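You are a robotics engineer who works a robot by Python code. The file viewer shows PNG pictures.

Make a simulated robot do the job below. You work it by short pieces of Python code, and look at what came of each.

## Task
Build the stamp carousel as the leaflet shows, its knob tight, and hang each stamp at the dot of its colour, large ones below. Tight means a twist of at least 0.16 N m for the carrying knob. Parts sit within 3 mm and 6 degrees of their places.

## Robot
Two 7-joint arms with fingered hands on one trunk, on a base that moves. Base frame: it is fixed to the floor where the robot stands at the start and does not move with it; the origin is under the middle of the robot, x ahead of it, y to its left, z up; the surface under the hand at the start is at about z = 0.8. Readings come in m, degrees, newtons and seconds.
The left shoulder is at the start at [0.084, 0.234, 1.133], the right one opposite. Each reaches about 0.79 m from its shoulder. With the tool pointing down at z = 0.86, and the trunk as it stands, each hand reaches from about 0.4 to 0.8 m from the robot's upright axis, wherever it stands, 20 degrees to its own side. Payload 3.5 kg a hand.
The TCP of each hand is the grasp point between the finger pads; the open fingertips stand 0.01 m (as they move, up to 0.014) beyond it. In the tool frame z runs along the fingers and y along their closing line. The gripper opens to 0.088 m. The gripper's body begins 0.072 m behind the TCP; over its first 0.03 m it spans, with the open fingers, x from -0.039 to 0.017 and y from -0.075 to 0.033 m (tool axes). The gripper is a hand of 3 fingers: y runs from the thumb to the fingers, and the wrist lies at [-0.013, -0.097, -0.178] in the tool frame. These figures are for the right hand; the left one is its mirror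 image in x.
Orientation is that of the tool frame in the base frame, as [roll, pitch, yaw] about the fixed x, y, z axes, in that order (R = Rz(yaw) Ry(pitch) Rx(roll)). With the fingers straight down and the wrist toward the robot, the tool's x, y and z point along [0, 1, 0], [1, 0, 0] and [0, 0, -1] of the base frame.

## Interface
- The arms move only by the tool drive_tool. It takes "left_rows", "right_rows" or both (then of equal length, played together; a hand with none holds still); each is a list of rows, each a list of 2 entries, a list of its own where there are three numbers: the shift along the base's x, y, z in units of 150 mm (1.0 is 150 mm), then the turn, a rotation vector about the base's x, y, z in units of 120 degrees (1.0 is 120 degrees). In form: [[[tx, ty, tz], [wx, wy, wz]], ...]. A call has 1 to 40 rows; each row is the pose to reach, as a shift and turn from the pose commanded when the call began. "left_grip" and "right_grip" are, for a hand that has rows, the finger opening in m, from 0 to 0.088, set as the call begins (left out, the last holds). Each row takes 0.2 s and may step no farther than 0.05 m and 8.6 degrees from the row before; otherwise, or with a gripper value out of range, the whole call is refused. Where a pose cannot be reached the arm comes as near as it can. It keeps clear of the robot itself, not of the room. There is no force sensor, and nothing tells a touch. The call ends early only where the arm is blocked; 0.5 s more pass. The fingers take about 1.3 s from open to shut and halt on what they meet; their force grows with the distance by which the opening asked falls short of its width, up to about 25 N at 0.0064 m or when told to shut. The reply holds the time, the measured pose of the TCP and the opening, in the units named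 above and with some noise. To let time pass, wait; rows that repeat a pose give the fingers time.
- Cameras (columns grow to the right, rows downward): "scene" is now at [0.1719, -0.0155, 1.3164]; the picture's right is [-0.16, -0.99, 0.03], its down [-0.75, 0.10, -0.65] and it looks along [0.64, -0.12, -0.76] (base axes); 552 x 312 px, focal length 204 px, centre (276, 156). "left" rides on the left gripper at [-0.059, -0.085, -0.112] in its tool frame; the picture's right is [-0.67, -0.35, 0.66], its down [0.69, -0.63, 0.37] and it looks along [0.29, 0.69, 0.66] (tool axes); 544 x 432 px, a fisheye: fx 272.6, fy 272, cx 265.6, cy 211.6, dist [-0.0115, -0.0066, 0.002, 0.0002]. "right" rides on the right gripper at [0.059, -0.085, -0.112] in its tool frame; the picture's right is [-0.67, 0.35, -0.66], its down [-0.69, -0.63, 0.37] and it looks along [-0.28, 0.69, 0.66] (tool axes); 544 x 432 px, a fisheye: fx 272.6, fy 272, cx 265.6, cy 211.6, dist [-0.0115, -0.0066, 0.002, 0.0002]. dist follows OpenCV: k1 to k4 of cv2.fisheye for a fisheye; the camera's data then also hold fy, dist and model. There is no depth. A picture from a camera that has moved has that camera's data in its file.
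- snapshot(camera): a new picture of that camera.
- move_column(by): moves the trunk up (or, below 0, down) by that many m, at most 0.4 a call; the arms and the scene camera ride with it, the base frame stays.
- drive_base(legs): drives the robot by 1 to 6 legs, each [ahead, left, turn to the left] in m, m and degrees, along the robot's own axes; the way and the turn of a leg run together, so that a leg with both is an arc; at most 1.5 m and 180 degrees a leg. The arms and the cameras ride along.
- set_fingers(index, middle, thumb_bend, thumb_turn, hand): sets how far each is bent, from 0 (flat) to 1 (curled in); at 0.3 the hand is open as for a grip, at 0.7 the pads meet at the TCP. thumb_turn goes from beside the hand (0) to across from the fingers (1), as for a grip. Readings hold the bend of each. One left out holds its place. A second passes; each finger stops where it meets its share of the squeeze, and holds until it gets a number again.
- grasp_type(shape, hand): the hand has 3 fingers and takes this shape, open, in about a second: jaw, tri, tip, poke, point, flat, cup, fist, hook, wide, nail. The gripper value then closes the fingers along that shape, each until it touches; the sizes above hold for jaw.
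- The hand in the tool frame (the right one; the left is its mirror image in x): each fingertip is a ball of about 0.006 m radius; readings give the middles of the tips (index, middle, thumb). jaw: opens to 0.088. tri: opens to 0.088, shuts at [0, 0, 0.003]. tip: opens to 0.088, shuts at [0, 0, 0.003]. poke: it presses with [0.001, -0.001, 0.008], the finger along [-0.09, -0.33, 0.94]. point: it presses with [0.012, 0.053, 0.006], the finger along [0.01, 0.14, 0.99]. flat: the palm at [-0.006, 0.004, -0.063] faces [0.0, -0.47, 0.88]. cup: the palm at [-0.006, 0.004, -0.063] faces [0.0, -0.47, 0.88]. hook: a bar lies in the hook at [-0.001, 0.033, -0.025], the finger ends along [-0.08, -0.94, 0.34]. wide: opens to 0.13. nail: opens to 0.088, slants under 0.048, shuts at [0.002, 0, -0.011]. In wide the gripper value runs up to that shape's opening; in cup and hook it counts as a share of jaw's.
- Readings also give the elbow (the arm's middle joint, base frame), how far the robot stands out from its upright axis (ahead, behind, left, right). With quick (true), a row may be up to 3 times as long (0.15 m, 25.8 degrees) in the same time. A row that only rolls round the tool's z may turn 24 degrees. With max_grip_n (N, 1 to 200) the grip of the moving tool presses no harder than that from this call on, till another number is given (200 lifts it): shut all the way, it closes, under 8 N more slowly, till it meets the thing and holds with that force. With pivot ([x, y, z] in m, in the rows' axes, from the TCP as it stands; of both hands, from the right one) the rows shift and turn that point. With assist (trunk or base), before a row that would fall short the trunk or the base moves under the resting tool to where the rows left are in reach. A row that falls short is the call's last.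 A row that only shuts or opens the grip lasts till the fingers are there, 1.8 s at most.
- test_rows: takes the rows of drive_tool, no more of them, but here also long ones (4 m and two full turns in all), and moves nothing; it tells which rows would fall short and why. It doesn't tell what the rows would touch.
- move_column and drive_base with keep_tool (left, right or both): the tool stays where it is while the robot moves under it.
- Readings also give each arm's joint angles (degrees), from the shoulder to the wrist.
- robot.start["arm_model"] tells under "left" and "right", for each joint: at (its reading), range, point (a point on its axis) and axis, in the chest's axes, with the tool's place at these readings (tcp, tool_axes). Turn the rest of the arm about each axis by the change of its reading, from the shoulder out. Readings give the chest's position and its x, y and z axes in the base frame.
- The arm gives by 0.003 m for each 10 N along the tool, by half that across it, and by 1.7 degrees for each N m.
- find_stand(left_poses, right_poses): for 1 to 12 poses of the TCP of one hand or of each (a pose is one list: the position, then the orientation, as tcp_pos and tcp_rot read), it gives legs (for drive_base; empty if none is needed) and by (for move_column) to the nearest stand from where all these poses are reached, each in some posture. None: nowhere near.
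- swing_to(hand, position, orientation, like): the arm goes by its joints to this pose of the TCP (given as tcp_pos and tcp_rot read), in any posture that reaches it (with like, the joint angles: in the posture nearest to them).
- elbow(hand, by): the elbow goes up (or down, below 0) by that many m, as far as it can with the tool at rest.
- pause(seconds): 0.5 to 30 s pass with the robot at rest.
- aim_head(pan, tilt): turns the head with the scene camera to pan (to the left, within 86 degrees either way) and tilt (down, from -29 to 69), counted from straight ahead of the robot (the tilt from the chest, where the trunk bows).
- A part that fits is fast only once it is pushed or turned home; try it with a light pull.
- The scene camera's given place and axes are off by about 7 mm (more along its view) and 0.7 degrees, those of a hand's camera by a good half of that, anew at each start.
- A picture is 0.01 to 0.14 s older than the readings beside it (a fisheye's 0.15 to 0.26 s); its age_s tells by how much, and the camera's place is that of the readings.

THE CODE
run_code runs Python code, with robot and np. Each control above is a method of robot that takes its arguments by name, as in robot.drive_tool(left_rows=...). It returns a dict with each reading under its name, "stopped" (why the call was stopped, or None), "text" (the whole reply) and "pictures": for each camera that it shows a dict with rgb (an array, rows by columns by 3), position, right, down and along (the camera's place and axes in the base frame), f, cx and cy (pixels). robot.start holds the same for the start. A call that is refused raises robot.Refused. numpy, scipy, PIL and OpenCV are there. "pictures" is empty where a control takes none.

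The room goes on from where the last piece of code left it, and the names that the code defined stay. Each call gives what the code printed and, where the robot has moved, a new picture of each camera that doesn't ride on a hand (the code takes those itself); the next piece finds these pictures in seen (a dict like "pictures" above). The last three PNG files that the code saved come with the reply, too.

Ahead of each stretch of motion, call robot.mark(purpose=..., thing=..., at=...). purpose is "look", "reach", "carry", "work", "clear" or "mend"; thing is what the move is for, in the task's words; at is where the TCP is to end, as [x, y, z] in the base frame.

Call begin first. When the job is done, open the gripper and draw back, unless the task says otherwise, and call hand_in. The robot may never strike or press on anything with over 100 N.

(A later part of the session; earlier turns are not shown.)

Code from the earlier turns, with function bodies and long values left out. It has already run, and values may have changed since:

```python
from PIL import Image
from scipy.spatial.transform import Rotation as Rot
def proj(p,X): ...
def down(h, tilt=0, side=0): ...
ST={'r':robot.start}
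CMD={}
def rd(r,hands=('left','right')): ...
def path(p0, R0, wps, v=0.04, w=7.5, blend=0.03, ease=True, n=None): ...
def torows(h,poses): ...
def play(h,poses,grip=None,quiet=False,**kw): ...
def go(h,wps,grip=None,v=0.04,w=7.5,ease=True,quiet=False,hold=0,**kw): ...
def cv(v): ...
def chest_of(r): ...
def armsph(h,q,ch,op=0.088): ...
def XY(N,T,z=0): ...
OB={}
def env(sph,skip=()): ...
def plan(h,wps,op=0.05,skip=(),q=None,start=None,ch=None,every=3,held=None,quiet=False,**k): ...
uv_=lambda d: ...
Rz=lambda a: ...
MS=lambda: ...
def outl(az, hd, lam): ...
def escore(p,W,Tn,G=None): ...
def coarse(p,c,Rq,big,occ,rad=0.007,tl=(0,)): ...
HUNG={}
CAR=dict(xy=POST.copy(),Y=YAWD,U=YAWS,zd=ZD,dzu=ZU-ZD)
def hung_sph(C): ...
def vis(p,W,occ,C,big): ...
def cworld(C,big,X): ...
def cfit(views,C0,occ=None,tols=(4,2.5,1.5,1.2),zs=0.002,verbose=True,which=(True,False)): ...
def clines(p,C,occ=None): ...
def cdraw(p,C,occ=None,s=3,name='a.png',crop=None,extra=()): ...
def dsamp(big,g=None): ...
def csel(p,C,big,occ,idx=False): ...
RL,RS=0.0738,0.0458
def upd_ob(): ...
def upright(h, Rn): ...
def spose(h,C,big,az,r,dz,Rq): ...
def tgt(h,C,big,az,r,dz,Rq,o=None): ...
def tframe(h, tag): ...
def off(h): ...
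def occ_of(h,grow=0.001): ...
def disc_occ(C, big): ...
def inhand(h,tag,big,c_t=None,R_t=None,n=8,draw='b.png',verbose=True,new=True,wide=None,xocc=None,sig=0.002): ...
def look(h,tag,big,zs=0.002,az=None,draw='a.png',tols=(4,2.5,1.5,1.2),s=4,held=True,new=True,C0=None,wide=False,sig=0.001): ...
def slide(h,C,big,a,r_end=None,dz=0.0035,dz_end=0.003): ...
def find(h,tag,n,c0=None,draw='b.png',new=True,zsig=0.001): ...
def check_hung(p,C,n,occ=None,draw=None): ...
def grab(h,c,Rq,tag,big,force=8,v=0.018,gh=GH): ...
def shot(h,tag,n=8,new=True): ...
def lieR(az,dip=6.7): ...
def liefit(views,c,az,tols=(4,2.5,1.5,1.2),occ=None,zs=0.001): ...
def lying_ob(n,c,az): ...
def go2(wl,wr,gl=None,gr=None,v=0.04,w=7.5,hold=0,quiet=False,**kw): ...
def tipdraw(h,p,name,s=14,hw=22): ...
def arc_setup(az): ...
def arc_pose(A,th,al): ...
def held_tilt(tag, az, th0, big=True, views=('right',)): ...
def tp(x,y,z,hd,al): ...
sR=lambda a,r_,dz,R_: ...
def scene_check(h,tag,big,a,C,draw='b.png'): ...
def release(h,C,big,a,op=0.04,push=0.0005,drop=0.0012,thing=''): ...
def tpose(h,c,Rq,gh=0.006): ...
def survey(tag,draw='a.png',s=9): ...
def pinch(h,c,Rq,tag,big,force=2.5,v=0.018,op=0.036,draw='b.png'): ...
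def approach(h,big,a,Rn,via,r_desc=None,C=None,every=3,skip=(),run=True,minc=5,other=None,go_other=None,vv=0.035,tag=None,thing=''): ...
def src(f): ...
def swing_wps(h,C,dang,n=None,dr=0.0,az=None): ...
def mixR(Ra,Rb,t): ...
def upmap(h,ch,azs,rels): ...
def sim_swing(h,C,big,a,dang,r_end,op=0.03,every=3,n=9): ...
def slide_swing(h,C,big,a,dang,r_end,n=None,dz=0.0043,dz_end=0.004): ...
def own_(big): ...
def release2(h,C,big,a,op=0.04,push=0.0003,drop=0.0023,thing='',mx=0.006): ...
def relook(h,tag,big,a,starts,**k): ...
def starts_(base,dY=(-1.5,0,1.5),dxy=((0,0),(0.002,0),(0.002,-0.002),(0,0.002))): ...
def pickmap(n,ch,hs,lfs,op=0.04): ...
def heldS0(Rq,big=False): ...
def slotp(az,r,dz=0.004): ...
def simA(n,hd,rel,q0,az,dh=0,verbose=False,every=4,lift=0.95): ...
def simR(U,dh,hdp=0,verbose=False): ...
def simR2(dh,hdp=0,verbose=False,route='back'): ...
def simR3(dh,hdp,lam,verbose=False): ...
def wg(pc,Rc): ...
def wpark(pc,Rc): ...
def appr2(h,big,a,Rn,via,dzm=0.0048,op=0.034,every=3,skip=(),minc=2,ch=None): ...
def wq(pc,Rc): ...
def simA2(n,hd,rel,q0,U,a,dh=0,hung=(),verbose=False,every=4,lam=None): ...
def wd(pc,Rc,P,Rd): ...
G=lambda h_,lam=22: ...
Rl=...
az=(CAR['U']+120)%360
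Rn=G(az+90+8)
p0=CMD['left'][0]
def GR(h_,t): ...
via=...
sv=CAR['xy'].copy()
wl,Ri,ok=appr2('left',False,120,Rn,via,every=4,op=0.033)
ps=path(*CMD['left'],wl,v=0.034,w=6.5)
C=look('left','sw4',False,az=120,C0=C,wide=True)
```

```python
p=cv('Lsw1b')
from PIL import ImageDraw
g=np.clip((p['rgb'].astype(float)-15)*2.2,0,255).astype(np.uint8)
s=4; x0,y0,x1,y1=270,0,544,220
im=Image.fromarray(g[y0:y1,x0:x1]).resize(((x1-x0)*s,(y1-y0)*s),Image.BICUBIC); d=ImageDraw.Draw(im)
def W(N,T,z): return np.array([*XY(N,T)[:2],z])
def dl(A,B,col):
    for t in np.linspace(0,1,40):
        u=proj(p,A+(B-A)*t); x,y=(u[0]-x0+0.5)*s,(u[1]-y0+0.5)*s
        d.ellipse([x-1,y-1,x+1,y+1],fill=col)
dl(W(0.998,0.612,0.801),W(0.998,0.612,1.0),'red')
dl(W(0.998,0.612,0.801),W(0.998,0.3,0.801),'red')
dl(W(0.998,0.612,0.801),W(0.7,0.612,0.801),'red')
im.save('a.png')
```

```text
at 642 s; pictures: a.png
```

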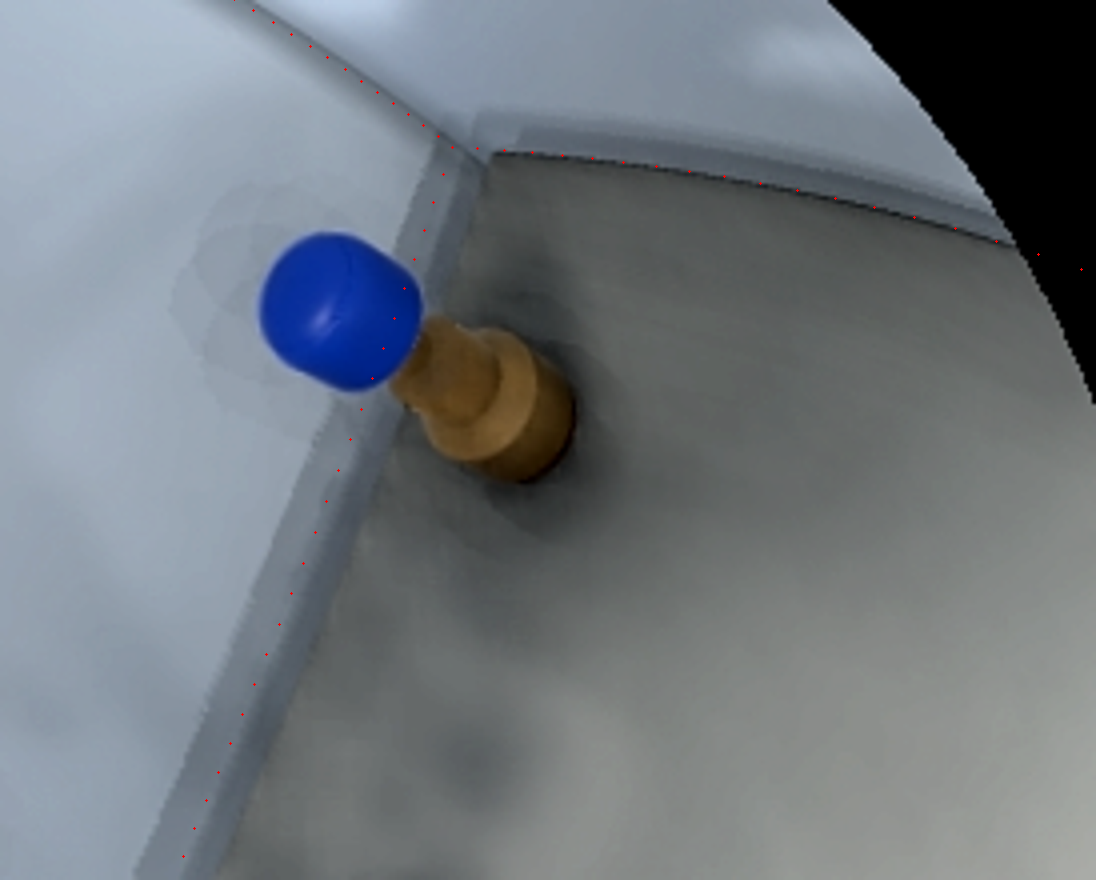

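```python
CAR.update(Y=C['Y'],U=C['U']); HUNG['sw']=(False,120); upd_ob()
a_=(C['U']+120)%360
def wsb(pc,Rc,hd,lam):
    Rl=G(hd,lam); X=tpose('left',[*OB['sb'][0],0.849],Rl)[0]; pl=X+[0,0,0.036]
    return [(pc+0.028*uv_(a_)+[0,0,0.022],Rc,0.02),(slotp(200,0.085,0.085),Rc,0.03),(slotp(290,0.06,0.10),G(-76,lam),0.04),(np.array([0.70,-0.29,1.12]),G(-60,lam),0.06),(np.array([0.84,-0.17,1.05]),G(min(hd,-30),lam),0.06),(np.array([0.97,0.01,0.965]),G(hd,lam),0.06),(pl+[-0.03,-0.02,0.02],Rl,0.02),(pl,Rl)],X,Rl
for lam in (22,16,10):
  for hd in (-30,-20,-10,0,10):
    w,X,Rl=wsb(*CMD['left'],hd,lam)
    q1,w1,f1=plan('left',w[:6],op=0.034,skip=('d_on','hsw','fsw'),quiet=True)
    q2,w2,f2=plan('left',w[6:]+[(X,Rl)],op=0.034,skip=('sb',),quiet=True,q=q1,start=w[5][:2])
    e=env(armsph('left',q2,chest_of(ST['r']),0.034),('sb',))
    print(lam,hd,w1,f1,w2,f2,np.round(q2).astype(int),{k:(int(e[k].min()*1000),int(e[k].argmin())) for k in ('back','wall','leaf')})
```

```text
22 -30 (26, 'hsr', 2) False (7, 'leaf', 29) True [-10 102 -76  68 -14 -10 163] {'back': (18, 7), 'wall': (31, 1), 'leaf': (7, 29)}
22 -20 (26, 'hsr', 2) False (16, 'back', 6) False [  33  101 -125   67   13   -8  149] {'back': (15, 6), 'wall': (27, 1), 'leaf': (19, 29)}
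22 -10 (26, 'hsr', 2) False (12, 'back', 6) False [  44   98 -137   64   71  -10  103] {'back': (12, 6), 'wall': (23, 1), 'leaf': (30, 28)}
22 0 (26, 'hsr', 2) False (10, 'back', 6) False [  43   96 -134   60  103  -19   83] {'back': (10, 6), 'wall': (19, 1), 'leaf': (34, 28)}
22 10 (26, 'hsr', 2) False (10, 'back', 6) False [  39   94 -129   55  120  -30   79] {'back': (9, 6), 'wall': (15, 4), 'leaf': (37, 28)}
16 -30 (26, 'hsr', 2) False (1, 'leaf', 29) True [-43  97 -34  64 -30  -3 168] {'back': (17, 7), 'wall': (19, 15), 'leaf': (1, 29)}
16 -20 (26, 'hsr', 2) False (14, 'leaf', 29) True [ -3 102 -84  66  -8  -5 166] {'back': (16, 6), 'wall': (26, 1), 'leaf': (14, 29)}
16 -10 (26, 'hsr', 2) False (13, 'back', 6) False [  31  100 -123   65   58   -5  113] {'back': (13, 6), 'wall': (22, 1), 'leaf': (25, 29)}
16 0 (26, 'hsr', 2) False (12, 'back', 6) False [  42   98 -135   62  105  -11   80] {'back': (12, 6), 'wall': (18, 4), 'leaf': (33, 28)}
16 10 (26, 'hsr', 2) False (12, 'back', 6) False [  39   96 -130   58  119  -21   78] {'back': (11, 6), 'wall': (13, 4), 'leaf': (36, 28)}
10 -30 (26, 'hsr', 2) False (-9, 'leaf', 29) True [-53  88 -11  60 -41   6 164] {'back': (17, 7), 'wall': (5, 15), 'leaf': (-8, 29)}
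10 -20 (26, 'hsr', 2) False (5, 'leaf', 29) True [-39  98 -39  63 -19   0 168] {'back': (16, 6), 'wall': (16, 15), 'leaf': (5, 29)}
10 -10 (26, 'hsr', 2) False (14, 'back', 6) True [ -5 102 -82  64  63  -2 105] {'back': (14, 6), 'wall': (20, 4), 'leaf': (17, 29)}
10 0 (26, 'hsr', 2) False (14, 'back', 6) False [  35   99 -129   63  116   -4   68] {'back': (13, 6), 'wall': (15, 7), 'leaf': (28, 29)}
10 10 (26, 'hsr', 2) False (11, 'wall', 7) False [  38   98 -130   60  121  -13   76] {'back': (14, 6), 'wall': (11, 7), 'leaf': (34, 28)}
at 642 s; pictures: none, as the robot has not moved
```

```python
w,X,Rl=wsb(*CMD['left'],3,22)
print(plan('left',w+[(X,Rl)],op=0.034,skip=('d_on','hsw','fsw','sb'),every=5))
t=robot.test_rows(left_rows=torows('left',path(*CMD['left'],w,v=0.04)))['text']; print(t[:80])
if 'every row' in t:
    C['neck']=np.array([0.0472,0,0.0037])
    release2('left',C,False,120,op=0.034,drop=0.0026,thing='small white stamp')
    w,X,Rl=wsb(*CMD['left'],3,22)
    robot.mark(purpose='reach',thing='small blue stamp',at=[float(x) for x in w[-1][0]])
    ps=path(*CMD['left'],w,v=0.038,w=7); print(len(ps))
    # slow last stretch
    k=max(i for i,q_ in enumerate(ps) if np.linalg.norm(q_[0]-w[-1][0])>0.06)
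    tail=path(*ps[k],w[-2:],v=0.018,w=5)
    play('left',ps[:k+1]+tail+[tail[-1]]*2)
    cb=find('left','sb1','sb',draw='c.png')
    p=cv('Lsb1')
    Image.fromarray(np.clip((p['rgb'].astype(float)-10)*1.8,0,255).astype(np.uint8)).resize((1088,864),Image.BICUBIC).save('b.png')
    Cs=survey('sb1')
```

```text
0 [ 0.389 -0.246  1.04 ]  [ 101   49  -91  130  106 -124  143] elbz 1.30 [(26, 'hsr', 2), (32, 'knob', 1)] arm (77, 'knob', 13) body 101
5 [ 0.431 -0.296  1.118]  [ 106   59  -85  122  114 -125  129] elbz 1.33 [(45, 'knob', 2), (71, 'slL', 2)] arm (126, 'knob', 13) body 141
10 [ 0.629 -0.295  1.121]  [  93   88  -81  122  103 -116  109] elbz 1.31 [(117, 'leaf', 2), (123, 'knob', 17)] arm (123, 'knob', 17) body 208
15 [ 0.746 -0.25   1.097]  [  85  103  -82  120   96 -108  105] elbz 1.31 [(97, 'leaf', 5), (160, 'hsp', 17)] arm (122, 'leaf', 14) body 258
20 [ 0.816 -0.191  1.062]  [  79  112  -87  118   92 -102  109] elbz 1.31 [(79, 'leaf', 17), (136, 'back', 7)] arm (79, 'leaf', 17) body 287
25 [ 0.878 -0.118  1.025]  [ 73 119 -94 115  88 -94 113] elbz 1.32 [(78, 'leaf', 17), (108, 'back', 6)] arm (78, 'leaf', 17) body 318
30 [ 0.936 -0.037  0.987]  [  68  123 -103  107   85  -82  114] elbz 1.33 [(83, 'leaf', 15), (85, 'back', 6)] arm (83, 'leaf', 15) body 317
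35 [0.998 0.038 0.949]  [  63  121 -114   94   84  -64  109] elbz 1.32 [(59, 'back', 6), (72, 'leaf', 30)] arm (72, 'leaf', 30) body 319
40 [1.062 0.101 0.911]  [  55  111 -128   76   88  -38   95] elbz 1.29 [(27, 'back', 6), (47, 'wall', 1)] arm (54, 'back', 13) body 328
45 [1.09  0.12  0.857]  [  42   96 -133   59  109  -22   81] elbz 1.23 [(10, 'back', 6), (19, 'wall', 1)] arm (35, 'leaf', 28) body 334
(array([  41.9499,   95.8394, -132.6703,   59.0231,  108.8487,  -21.8771,   80.7036]), (10, 'back', 6), np.False_)
every row is in reach
left fingertips at the last pose, as now bent (base frame)
29
Traceback (most recent call last):
  File "code354", line 13, in <module>
    play('left',ps[:k+1]+tail+[tail[-1]]*2)
    ~~~~^^^^^^^^^^^^^^^^^^^^^^^^^^^^^^^^^^^
  File "code5", line 50, in play
    r=robot.drive_tool(**a,**kw); ST['r']=r
Refused: row 8 steps farther than a row can; nothing moved
at 644 s; pictures: scene
```

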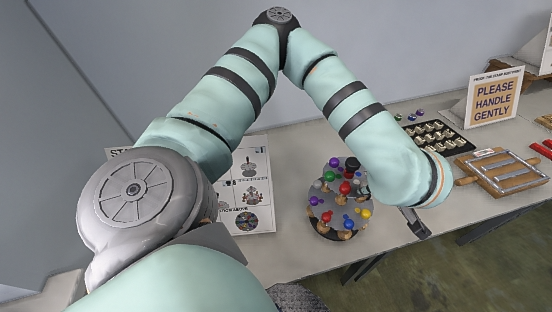

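```python
def maxstep(h,ps):
    P=[CMD[h]]+list(ps)
    return max(np.linalg.norm(a[0]-b[0]) for a,b in zip(P,P[1:])), max(np.degrees((a[1].inv()*b[1]).magnitude()) for a,b in zip(P,P[1:]))
for v in (0.036,0.034,0.032,0.03):
    ps=path(*CMD['left'],w,v=v,w=7)
    k=max(i for i,q_ in enumerate(ps) if np.linalg.norm(q_[0]-w[-1][0])>0.06)
    tail=path(*ps[k],w[-2:],v=0.018,w=5)
    rows=ps[:k+1]+tail+[tail[-1]]*2
    ms=maxstep('left',rows); print(v,len(rows),ms)
    if ms[0]<0.048 and ms[1]<8.4: break
print([round(np.linalg.norm(a[0]-b[0])*1000) for a,b in zip(rows,rows[1:])])
if ms[0]<0.048 and ms[1]<8.4:
    play('left',rows)
    cb=find('left','sb1','sb',draw='c.png')
    p=cv('Lsb1')
    Image.fromarray(np.clip((p['rgb'].astype(float)-10)*1.8,0,255).astype(np.uint8)).resize((1088,864),Image.BICUBIC).save('b.png')
    Cs=survey('sb1')
```

```text
0.036 34 (np.float64(0.0579661423920519), np.float64(6.762716612406071))
0.034 34 (np.float64(0.05810797609090339), np.float64(6.779263877272081))
0.032 34 (np.float64(0.058267539002111485), np.float64(6.797879550246369))
0.03 34 (np.float64(0.05844837696814747), np.float64(6.818977312950547))
[18, 22, 29, 26, 39, 39, 47, 58, 58, 58, 48, 45, 45, 45, 45, 49, 49, 49, 49, 40, 19, 19, 19, 19, 19, 8, 16, 17, 16, 13, 6, 0, 0]
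at 644 s; pictures: none, as the robot has not moved
```

```python
w=[(x[0],x[1],min(x[2],0.045)) if len(x)>2 else x for x in w]
w[-2]=(w[-2][0],w[-2][1],0.028); w[-1]=(w[-1][0],w[-1][1],0.014)
rows=path(*CMD['left'],w,v=0.04,w=7); rows+=[rows[-1]]*2
ms=maxstep('left',rows); print(len(rows),ms)
print([round(np.linalg.norm(a[0]-b[0])*1000) for a,b in zip(rows,rows[1:])])
if ms[0]<0.049 and ms[1]<8.4:
    robot.mark(purpose='reach',thing='small blue stamp',at=[float(x) for x in w[-1][0]])
    play('left',rows)
    cb=find('left','sb1','sb',draw='c.png')
    p=cv('Lsb1')
    Image.fromarray(np.clip((p['rgb'].astype(float)-10)*1.8,0,255).astype(np.uint8)).resize((1088,864),Image.BICUBIC).save('b.png')
    Cs=survey('sb1')
```

```text
33 (np.float64(0.044713971006926416), np.float64(6.801264971725118))
[18, 23, 30, 26, 40, 40, 42, 45, 45, 45, 45, 42, 45, 45, 45, 45, 45, 45, 45, 45, 45, 32, 28, 28, 28, 28, 16, 14, 11, 5, 0, 0]
left t 651.8 [1.0876, 0.1193, 0.8926] [-179.8, -22.1, 93.0] open 0.0344 J [41.2, 105.6, -122.4, 66.1, 100.6, -28.2, 82.7] elb [0.7908, 0.0867, 1.268]
  err mm [-2.  -0.4 -0.2] deg 0.22
  stamp [1.0892 0.1235 0.8482] tilt [ 0. -0.] n 149 inl 146 med 0.25
  off [ 1.4 -2.   1.6]
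  carousel [ 0.4513 -0.2505] zd 0.9042 Y -260.2 U -303.4 inl (322, 341) [151, 179] med 0.18
  hung Lp r 73.7 side 0.0 dz -0.0
  hung Lw r 75.5 side -0.6 dz -0.0
  hung Lr r 72.9 side -0.9 dz -0.0
  hung Lb r 74.6 side 0.1 dz -0.0
  hung Ly r 72.9 side -2.1 dz -0.0
  hung sp r 45.8 side 1.0 dz 0.0
  hung sg r 45.8 side 0.2 dz -0.0
  hung sr r 43.8 side -0.1 dz -0.0
  hung sw r 45.4 side 0.3 dz -0.0
at 652 s; pictures: scene, c.png, b.png, a.png
```

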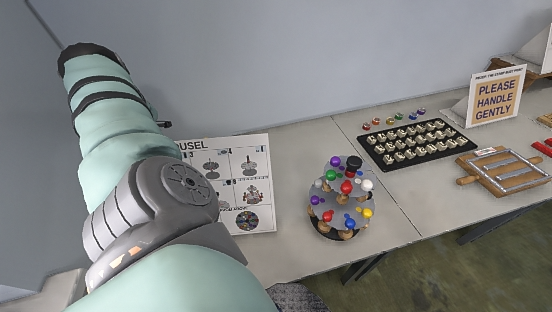

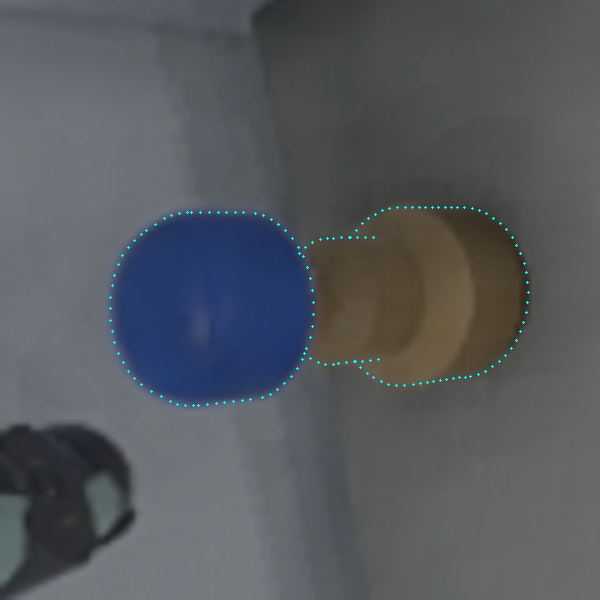

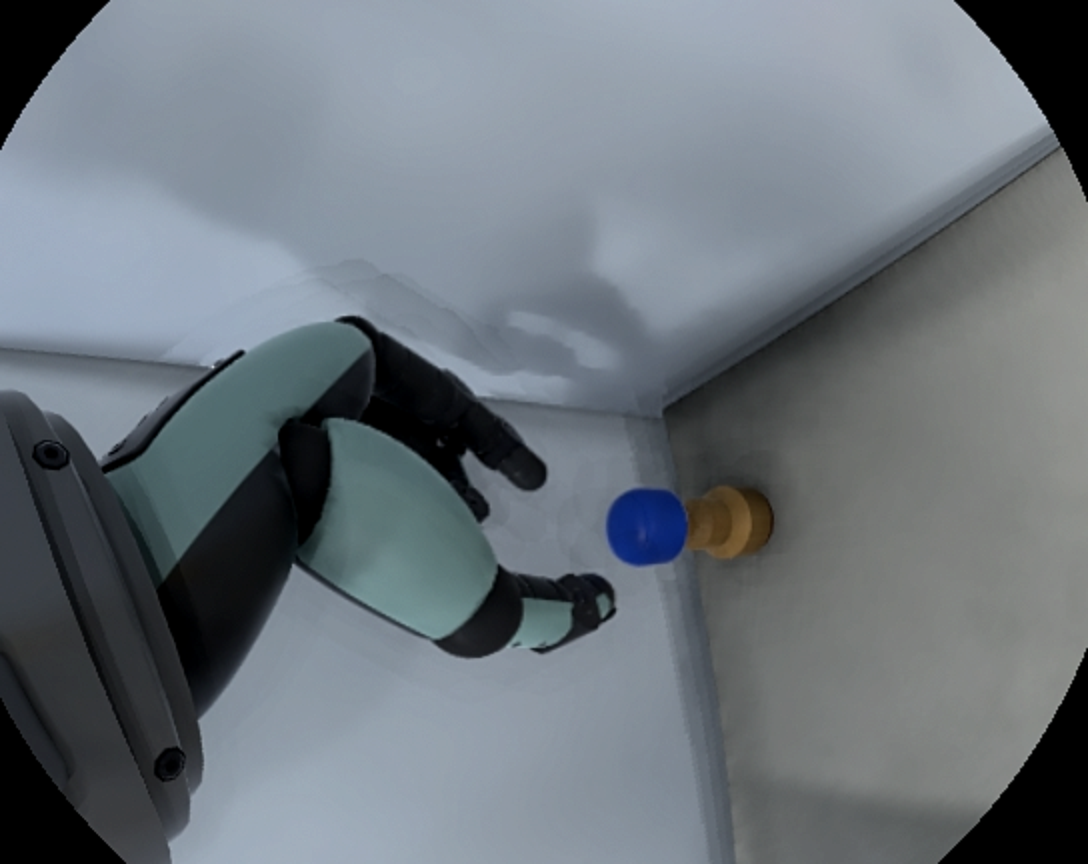

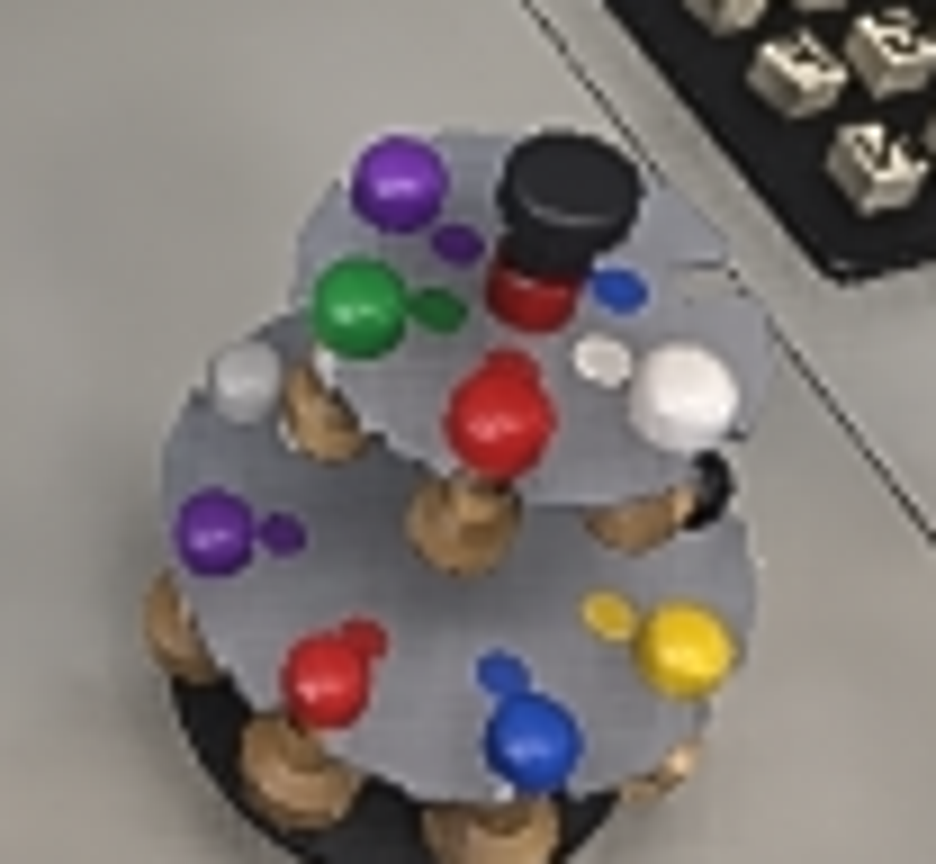

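```python
CAR.update(Y=Cs['Y'],U=Cs['U']); upd_ob()
robot.mark(purpose='reach',thing='small blue stamp',at=[float(cb[0]),float(cb[1]),0.858])
pinch('left',cb+[-0.0002,-0.0003,0.001],Rl,'sb2',False,v=0.014,op=0.035)
OB.pop('sb')
rd(ST['r'],['left'])
az=(CAR['U']+180)%360
hE=az+90-10-360
Rn=G(hE); Ri=upright('left',Rn)
p0=CMD['left'][0]
def GR(h_,t): return mixR(G(h_),Rz(h_-hE)*Ri,t)
via=[(p0+[-0.002,-0.001,0.02],Rl,0.012),(p0+[-0.04,-0.035,0.07],Rl,0.03),(np.array([0.96,0.0,0.98]),GR(0,0.3),0.045),(np.array([0.83,-0.18,1.055]),GR(-30,0.6),0.045),(np.array([0.68,-0.30,1.10]),GR(-50,1),0.045),(slotp(285,0.115,0.06),GR(hE-3,1),0.04),(slotp(252,0.108,0.03),Ri,0.028)]
sv=CAR['xy'].copy(); CAR['xy']=sv+0.002*uv_(az)[:2]
wl,Ri,ok=appr2('left',False,180,Rn,via,every=4,op=0.032)
CAR['xy']=sv
print(ok,maxstep('left',path(*CMD['left'],wl,v=0.034,w=6.5)))
```

```text
held: tilt [-0.8  0.3] grip centre in tool [-0.2 -2.1  2.9] tips (r,z) [[17.3, 5.5], [10.4, 50.2], [16.8, 7.4]] 0.0211
  tips from the grip centre (tool axes) [[0.5, 17.3, 0.4], [0.6, -16.8, -0.9]]
left t 654.3 [1.0917, 0.121, 0.8591] [-179.8, -22.1, 93.0] open 0.0211 J [36.3, 98.8, -123.0, 60.5, 105.0, -24.3, 81.8] elb [0.7943, 0.0747, 1.234]
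0 [1.09 0.12 0.87]  [  38  101 -123   63  102  -26   84] elbz 1.24 [(7, 'table', 32), (12, 'back', 6)] arm (36, 'back', 13) body 335
4 [1.026 0.062 0.943]  [  55  120 -112   89   84  -54  102] elbz 1.32 [(46, 'back', 6), (74, 'leaf', 30)] arm (70, 'back', 13) body 319
8 [ 0.938 -0.031  0.993]  [ 61 124 -97 109  87 -82 113] elbz 1.33 [(84, 'leaf', 15), (88, 'back', 6)] arm (84, 'leaf', 15) body 314
12 [ 0.887 -0.101  1.022]  [ 65 121 -88 115  90 -93 114] elbz 1.33 [(83, 'leaf', 17), (108, 'back', 6)] arm (83, 'leaf', 17) body 318
16 [ 0.836 -0.172  1.052]  [  70  114  -81  117   94 -103  112] elbz 1.31 [(79, 'leaf', 17), (128, 'back', 7)] arm (79, 'leaf', 17) body 297
20 [ 0.752 -0.242  1.078]  [  77  101  -75  117  102 -117  117] elbz 1.30 [(95, 'leaf', 5), (150, 'hsp', 17)] arm (110, 'leaf', 14) body 262
24 [ 0.654 -0.308  1.098]  [  86   83  -75  112  110 -129  124] elbz 1.29 [(116, 'knob', 17), (126, 'leaf', 2)] arm (116, 'knob', 17) body 234
28 [ 0.505 -0.354  1.086]  [  98   56  -86   98  124 -139  147] elbz 1.29 [(43, 'd_on', 32), (73, 'hsp', 32)] arm (114, 'knob', 14) body 203
32 [ 0.413 -0.347  1.047]  [ 102   39  -92   90  131 -138  159] elbz 1.29 [(28, 'd_on', 32), (67, 'hLk', 32)] arm (106, 'knob', 13) body 178
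35 [ 0.41  -0.316  1.029]  [ 102   40  -95   98  131 -136  165] elbz 1.29 [(5, 'd_on', 34), (38, 'hsw', 2)] arm (78, 'knob', 13) body 173
worst (5, 'd_on', 34) in slot (10, 'hsw', 2) [ 103.   44.  -96.  105.  132. -135.  168.] False every row is in reach
True (np.float64(0.044968744238586364), np.float64(5.7566545399300715))
at 654 s; pictures: scene, b.png
```

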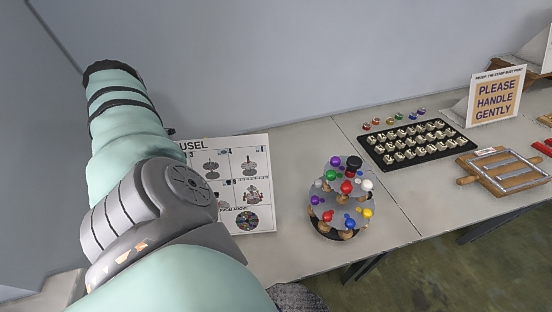

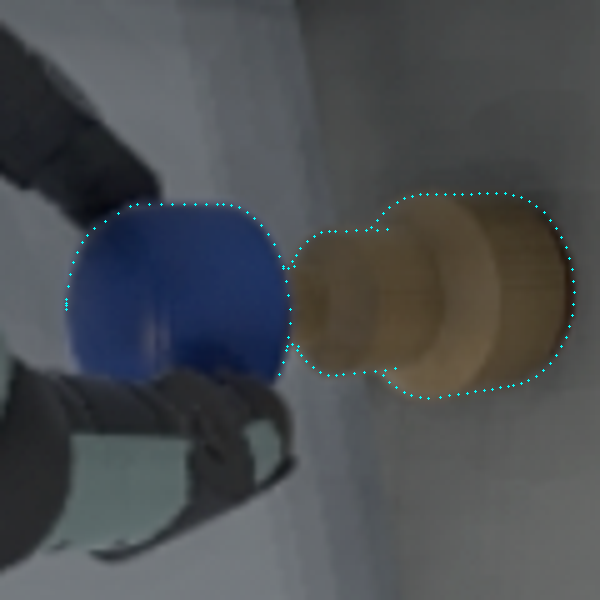

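```python
hE=az+90-17-360
Rn=G(hE); Ri=upright('left',Rn)
via=[(p0+[-0.002,-0.001,0.02],Rl,0.012),(p0+[-0.04,-0.035,0.07],Rl,0.03),(np.array([0.96,0.0,0.98]),GR(0,0.3),0.042),(np.array([0.83,-0.18,1.055]),GR(-30,0.6),0.042),(np.array([0.68,-0.30,1.10]),GR(-52,1),0.042),(slotp(285,0.115,0.06),GR(hE-3,1),0.038),(slotp(252,0.108,0.03),Ri,0.026)]
sv=CAR['xy'].copy(); CAR['xy']=sv+0.002*uv_(az)[:2]
wl,Ri,ok=appr2('left',False,180,Rn,via,every=8,op=0.032)
CAR['xy']=sv
if ok:
    robot.mark(purpose='carry',thing='small blue stamp',at=[float(x) for x in wl[-1][0]])
    go('left',wl,v=0.014,w=6.5,hold=2)
    C=look('left','sb3',False,az=180,wide=True)
    print(C)
```

```text
0 [1.09 0.12 0.87]  [  38  101 -123   63  102  -26   84] elbz 1.24 [(8, 'table', 32), (12, 'back', 6)] arm (36, 'back', 13) body 335
8 [ 0.939 -0.029  0.992]  [ 61 124 -97 108  87 -81 113] elbz 1.33 [(84, 'leaf', 15), (88, 'back', 6)] arm (84, 'leaf', 15) body 314
16 [ 0.837 -0.171  1.051]  [  70  114  -81  117   94 -103  112] elbz 1.31 [(79, 'leaf', 17), (128, 'back', 7)] arm (79, 'leaf', 17) body 298
24 [ 0.678 -0.301  1.1  ]  [  83   88  -73  114  105 -123  116] elbz 1.29 [(119, 'leaf', 2), (125, 'knob', 17)] arm (125, 'knob', 17) body 241
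32 [ 0.424 -0.354  1.057]  [ 100   43  -89   93  124 -137  151] elbz 1.28 [(29, 'd_on', 32), (75, 'knob', 2)] arm (108, 'knob', 14) body 183
36 [ 0.41  -0.317  1.029]  [ 100   42  -93  101  126 -135  160] elbz 1.28 [(5, 'd_on', 34), (36, 'hsw', 2)] arm (76, 'knob', 13) body 171
worst (5, 'd_on', 34) in slot (9, 'hsw', 2) [ 101.   45.  -94.  109.  127. -134.  163.] False every row is in reach
left t 662.1 [0.4103, -0.3159, 1.0298] [-178.9, -22.2, 39.0] open 0.0218 J [103.8, 42.2, -96.9, 102.7, 124.5, -129.2, 157.4] elb [0.5634, -0.1868, 1.3014]
  err mm [0.3 0.7 0.5] deg 0.22
  carousel [ 0.4532 -0.2502] zd 0.9047 Y -260.0 U -303.1 inl (239, 253) [149, 93] med 0.21
  held: tilt [ 0.1 -1.1] grip centre in tool [-0.7 -1.4  3.3] tips (r,z) [[16.7, 6.3], [10.7, 51.8], [17.5, 7.7]] 0.0218
  neck: r 75.8 side 0.4 mm, head over disc 3.9 mm off [-2.6 -0.9 -0.4]
{'xy': array([ 0.4532, -0.2502]), 'Y': np.float64(-260.02905372650923), 'U': np.float64(-303.10502937160584), 'zd': np.float64(0.9047298467525391), 'dzu': np.float64(0.11172085035348768), 'q': (239, 253), 'neck': array([0.0758, 0.0004, 0.0039])}
at 662 s; pictures: scene, a.png
```

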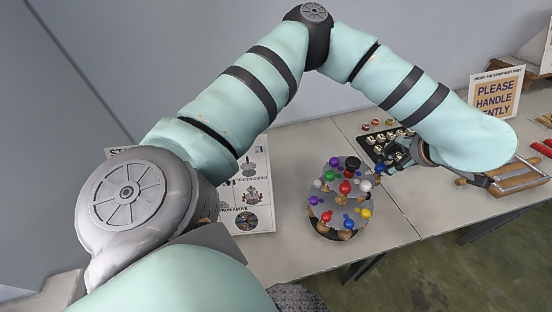

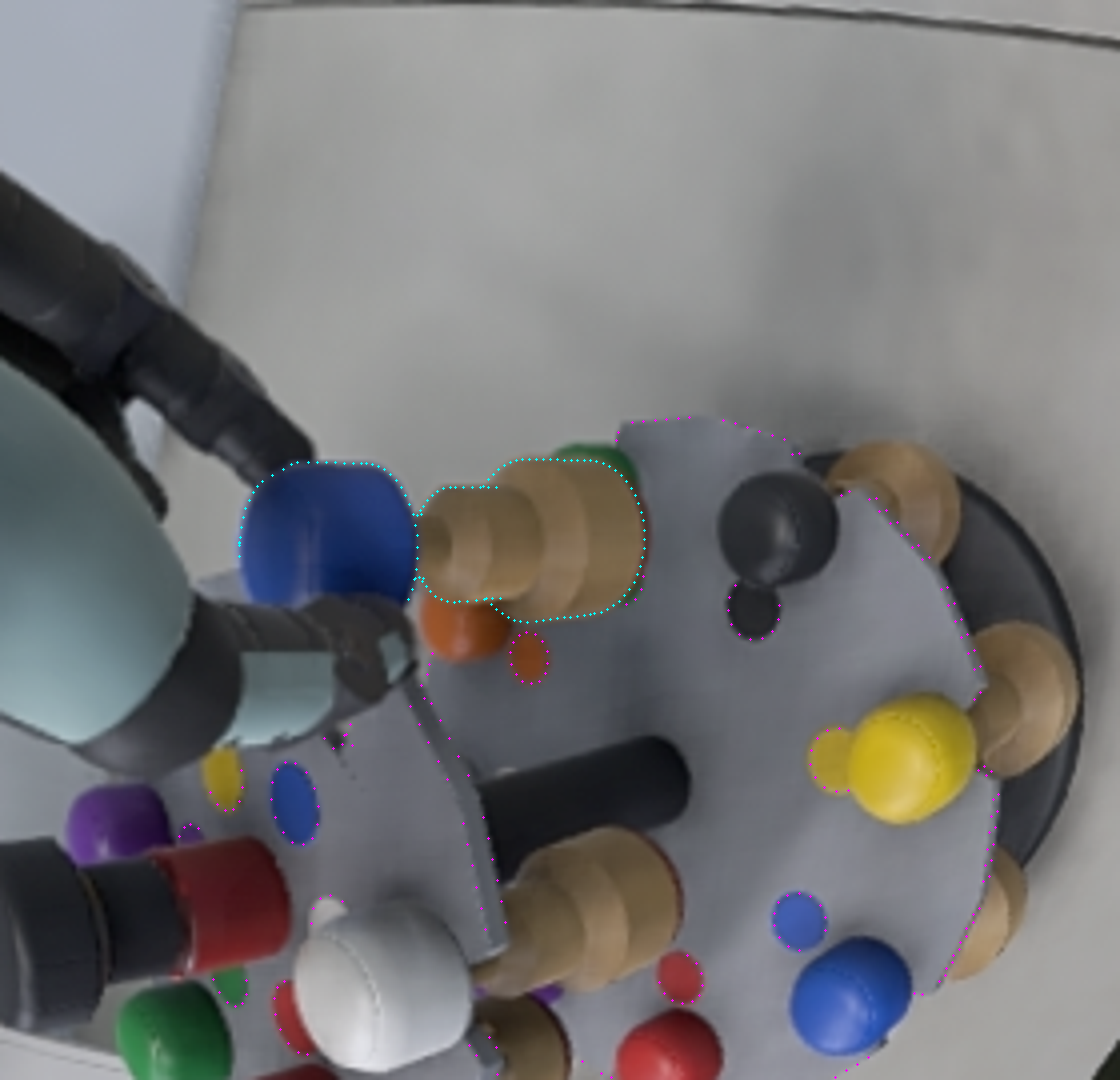

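```python
robot.mark(purpose='carry',thing='small blue stamp',at=[0.426,-0.292,1.029])
slide('left',C,False,180,r_end=RS+0.0005,dz=0.0043,dz_end=0.004)
C=look('left','sb4',False,az=180,C0=C,wide=True)
scene_check('left','sb4',False,180,C)
rd(ST['r'],['left'])
```

```text
carousel [ 0.4521 -0.2509] zd 0.9049 Y -260.2 U -303.4 inl (231, 254) [151, 92] med 0.19
  held: tilt [-0.2 -1.8] grip centre in tool [-0.6 -0.8  3.8] tips (r,z) [[16.0, 6.8], [10.7, 52.3], [18.1, 8.0]] 0.0218
  neck: r 46.1 side 1.1 mm, head over disc 2.8 mm off [-1.7 -0.   0.3]
  carousel [ 0.4509 -0.2502] zd 0.9048 Y -260.4 U -303.2 inl (292, 314) [157, 146] med 0.16
  scene: neck r 47.7 side 1.2
left t 663.6 [0.4263, -0.2917, 1.0308] [-178.8, -22.5, 39.2] open 0.0218 J [105.3, 45.7, -99.1, 109.8, 125.4, -128.2, 160.7] elb [0.5811, -0.1809, 1.3122]
at 664 s; pictures: scene, a.png, b.png
```

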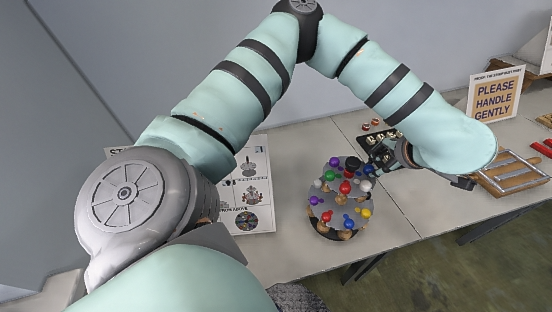

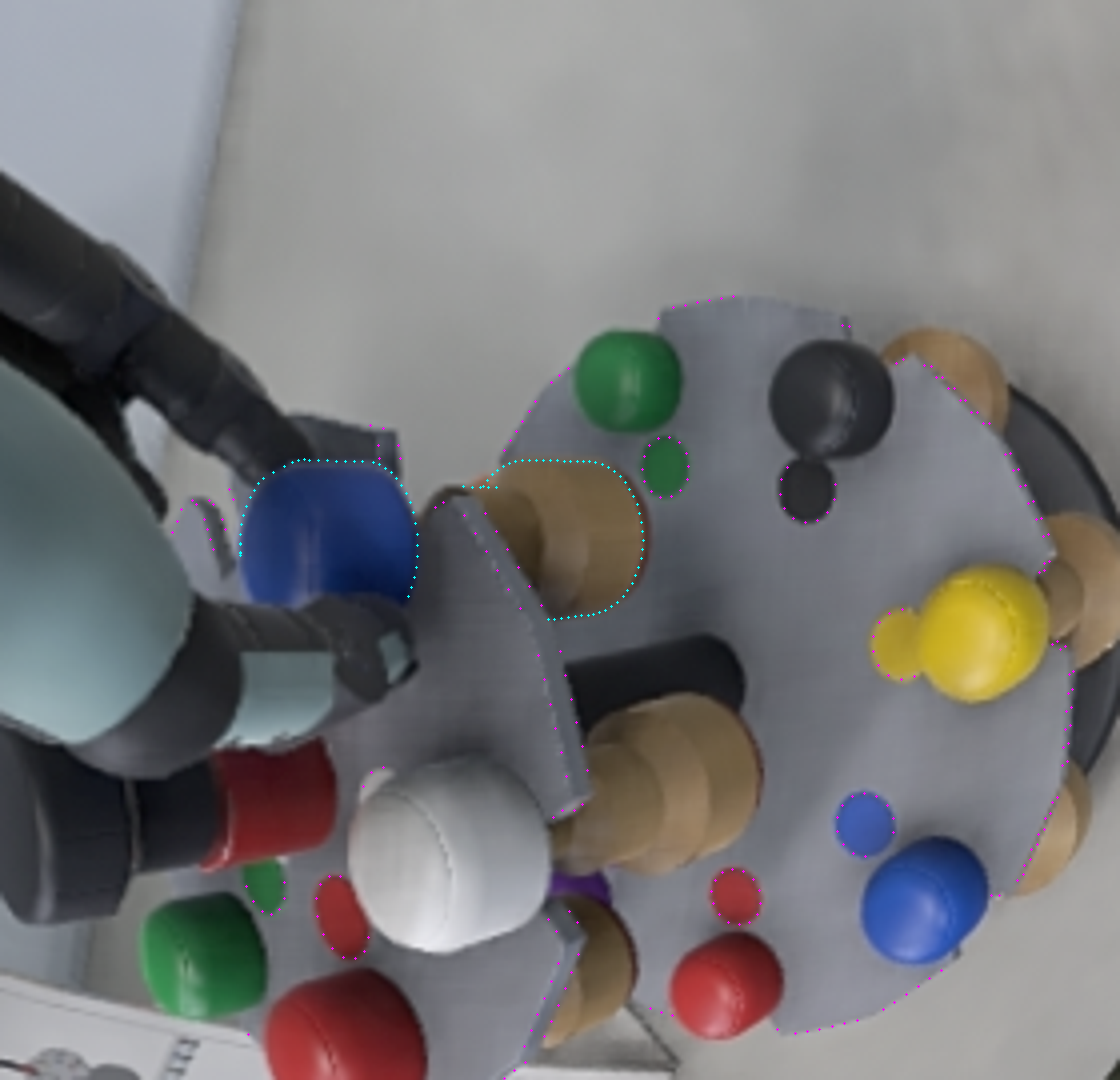

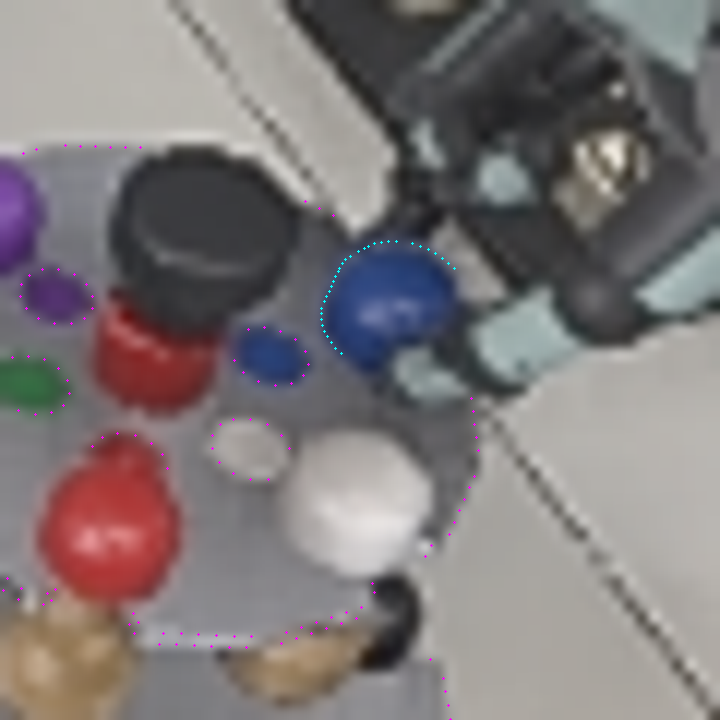

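```python
CAR.update(Y=-260.2,U=-303.3); HUNG['sb']=(False,180); upd_ob()
a_=(CAR['U']+180)%360
GL=lambda h_,lam:outl(h_+90,h_,lam)
def wsy(pc,Rc,hd,lam):
    Rl=GL(hd,lam); X=tpose('left',[*OB['sy'][0],0.849],Rl)[0]; pl=X+[0,0,0.036]
    return [(pc+0.028*uv_(a_)+[0,0,0.022],Rc,0.02),(slotp(262,0.09,0.065),Rc,0.03),(np.array([0.68,-0.31,1.09]),down(-50,0,0)*Rot.from_rotvec([0,0,0]),0.044),(np.array([0.85,-0.2,1.0]),GL(-20,lam*0.7),0.044),(pl+[-0.03,-0.02,0.022],Rl,0.03),(pl,Rl,0.016)],X,Rl
chA=chest_of(ST['r'])
for lam,hd in ((14,0),(14,12),(10,5),(18,5)):
    w,X,Rl=wsy(*CMD['left'],hd,lam)
    q1,w1,f1=plan('left',w[:4],op=0.034,skip=('d_on','hsb','fsb','hsw'),quiet=True)
    q2,w2,f2=plan('left',w[4:]+[(X,Rl)],op=0.034,skip=('sy',),quiet=True,q=q1,start=w[3][:2])
    print(lam,hd,w1,f1,w2,f2,np.round(q2).astype(int))
    az=(CAR['U']+240)%360; hE=az-90-360
    wb=[(X+[0,0,0.03],Rl),(np.array([0.93,-0.14,0.96]),GL(-10,lam)),(np.array([0.80,-0.27,1.04]),GL(-55,lam)),(np.array([0.63,-0.37,1.06]),GL(-115,lam)),(slotp(az,0.11,0.012),GL(hE,lam)),(slotp(az,0.076),GL(hE,lam))]
    q3,w3,f3=plan('left',wb[:-1],op=0.02,skip=('sy','table'),q=q2,start=(X,Rl),held=heldS0(Rl),quiet=True)
    q4,w4,f4=plan('left',[wb[-1],(slotp(az,RS),GL(hE,lam))],op=0.024,skip=('sy','d_on'),q=q3,start=wb[-2],quiet=True)
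    print('    ',w3,f3,w4,f4,np.round(q4).astype(int))
    sw_=[(slotp(az+d,RS+0.003),GL(hE+d,lam)) for d in np.linspace(0,50,11)]
    q5,w5,f5=plan('left',sw_,op=0.024,skip=own_(False),q=q4,start=(slotp(az,RS),GL(hE,lam)),quiet=lam!=14 or hd!=0,every=3)
    print('    ',w5,f5,np.round(q5).astype(int))
```

```text
14 0 (37, 'knob', 2) False (21, 'back', 6) False [  48  105 -112   87   35  -26  162]
     (24, 'back', 6) False (8, 'hsb', 0) False [ 73  80 -72 105 141 -61 -15]
0 [ 0.475 -0.294  1.028]  [ 73  81 -73 105 140 -60 -13] elbz 1.25 [(25, 'knob', 0), (27, 'slL', 0)] arm (61, 'knob', 13) body 235
3 [ 0.481 -0.289  1.028]  [ 73  85 -74 110 133 -52  -5] elbz 1.26 [(25, 'knob', 0), (27, 'slL', 0)] arm (61, 'knob', 13) body 220
6 [ 0.487 -0.284  1.028]  [ 74  89 -77 115 124 -45   6] elbz 1.27 [(25, 'knob', 0), (27, 'slL', 0)] arm (61, 'knob', 13) body 206
9 [ 0.492 -0.278  1.028]  [ 75  92 -79 121 112 -40  21] elbz 1.28 [(25, 'knob', 0), (27, 'slL', 0)] arm (61, 'knob', 13) body 191
12 [ 0.495 -0.272  1.028]  [ 76  95 -81 126  98 -39  40] elbz 1.28 [(25, 'knob', 0), (27, 'slL', 0)] arm (61, 'knob', 13) body 177
15 [ 0.498 -0.265  1.028]  [ 76  97 -81 131  84 -41  61] elbz 1.29 [(25, 'knob', 0), (27, 'slL', 0)] arm (61, 'knob', 13) body 164
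16 [ 0.499 -0.262  1.028]  [ 76  97 -81 132  80 -42  68] elbz 1.29 [(25, 'knob', 0), (27, 'slL', 0)] arm (61, 'knob', 13) body 161
     (25, 'knob', 0) False [ 76  97 -81 132  80 -42  68]
14 12 (37, 'knob', 2) False (25, 'back', 6) False [  48  104 -109   87   53  -36  160]
     (27, 'back', 6) False (8, 'hsb', 0) False [ 72  80 -71 105 141 -62 -14]
     (25, 'knob', 0) False [ 74  97 -79 132  81 -43  68]
10 5 (37, 'knob', 2) False (21, 'back', 6) False [  48  104 -108   86   54  -33  150]
     (23, 'back', 6) False (8, 'hsb', 0) False [ 73  81 -72 108 136 -58 -14]
     (25, 'knob', 0) False [ 76  96 -80 134  78 -48  73]
18 5 (37, 'knob', 2) False (24, 'back', 6) False [ 35 105 -98  88  34 -29 171]
     (27, 'back', 6) False (8, 'hsb', 0) False [ 60  75 -55 101 140 -73  -8]
     (25, 'knob', 0) False [ 56  96 -60 131  87 -43  62]
at 664 s; pictures: none, as the robot has not moved
```

```python
w,X,Rl=wsy(*CMD['left'],10,12)
rows=path(*CMD['left'],w,v=0.04,w=7)
q_,worst,fail=plan('left',w+[(X,Rl)],op=0.034,skip=('d_on','hsb','fsb','sy'),every=6); print(worst,fail,maxstep('left',rows))
t=robot.test_rows(left_rows=torows('left',rows))['text']; print(t[:60])
if 'every row' in t and worst[0]>10 and not fail:
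    C['neck']=np.array([0.0468,0,0.0032])
    release2('left',C,False,180,op=0.033,drop=0.0015,thing='small blue stamp')
    w,X,Rl=wsy(*CMD['left'],10,12)
    robot.mark(purpose='reach',thing='small yellow stamp',at=[float(x) for x in w[-1][0]])
    go('left',w,v=0.04,w=7,hold=2)
    cy_=find('left','sy1','sy',draw='c.png')
    Cs=survey('sy1')
```

```text
0 [ 0.417 -0.305  1.042]  [ 106   44  -98  106  126 -129  158] elbz 1.31 [(20, 'hsw', 2), (37, 'knob', 2)] arm (74, 'knob', 13) body 165
6 [ 0.547 -0.327  1.089]  [  97   73  -85  115  110 -122  138] elbz 1.31 [(70, 'hsp', 2), (80, 'knob', 2)] arm (113, 'knob', 14) body 199
12 [ 0.71  -0.291  1.074]  [ 77 104 -77 119  88 -85 112] elbz 1.30 [(104, 'leaf', 5), (165, 'hsp', 17)] arm (111, 'leaf', 14) body 263
18 [ 0.807 -0.228  1.023]  [ 68 116 -85 118  76 -67 120] elbz 1.32 [(81, 'leaf', 15), (127, 'back', 7)] arm (81, 'leaf', 15) body 302
24 [ 0.887 -0.171  0.972]  [ 61 118 -94 111  67 -56 133] elbz 1.32 [(66, 'leaf', 16), (80, 'back', 6)] arm (66, 'leaf', 16) body 321
30 [ 0.953 -0.118  0.922]  [  56  114 -102  100   64  -49  148] elbz 1.30 [(47, 'back', 6), (54, 'leaf', 30)] arm (54, 'leaf', 30) body 325
36 [ 0.992 -0.09   0.857]  [  48  104 -108   87   55  -36  155] elbz 1.27 [(23, 'back', 6), (36, 'leaf', 29)] arm (36, 'leaf', 29) body 331
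(20, 'hsw', 2) False (np.float64(0.043642731992365784), np.float64(6.13083490264884))
every row is in reach
left fingertips at the last pose, as n
left t 671.3 [0.9924, -0.091, 0.8937] [179.9, 11.7, 99.8] open 0.032 J [49.7, 110.7, -104.4, 92.1, 61.0, -39.5, 147.8] elb [0.784, 0.0923, 1.2911]
  err mm [ 0.1 -0.6  0.7] deg 0.36
  stamp [ 0.9908 -0.0894  0.8502] tilt [ 0. -0.] n 112 inl 105 med 0.32
  off [ 0.6 -0.6  1.8]
  carousel [ 0.4512 -0.2507] zd 0.9039 Y -260.2 U -303.4 inl (298, 312) [151, 150] med 0.17
  hung Lp r 73.7 side -0.0 dz -0.0
  hung Lw r 72.2 side 0.5 dz -0.0
  hung Lr r 72.8 side -0.9 dz -0.0
  hung Lb r 74.7 side 0.0 dz -0.0
  hung Ly r 72.7 side -1.7 dz -0.0
  hung sp r 45.9 side 1.1 dz -0.0
  hung sg r 45.8 side 0.1 dz -0.0
  hung sr r 43.7 side -0.1 dz -0.0
  hung sw r 45.4 side 0.3 dz -0.0
  hung sb r 45.4 side 0.0 dz -0.0
at 671 s; pictures: scene, c.png, a.png
```

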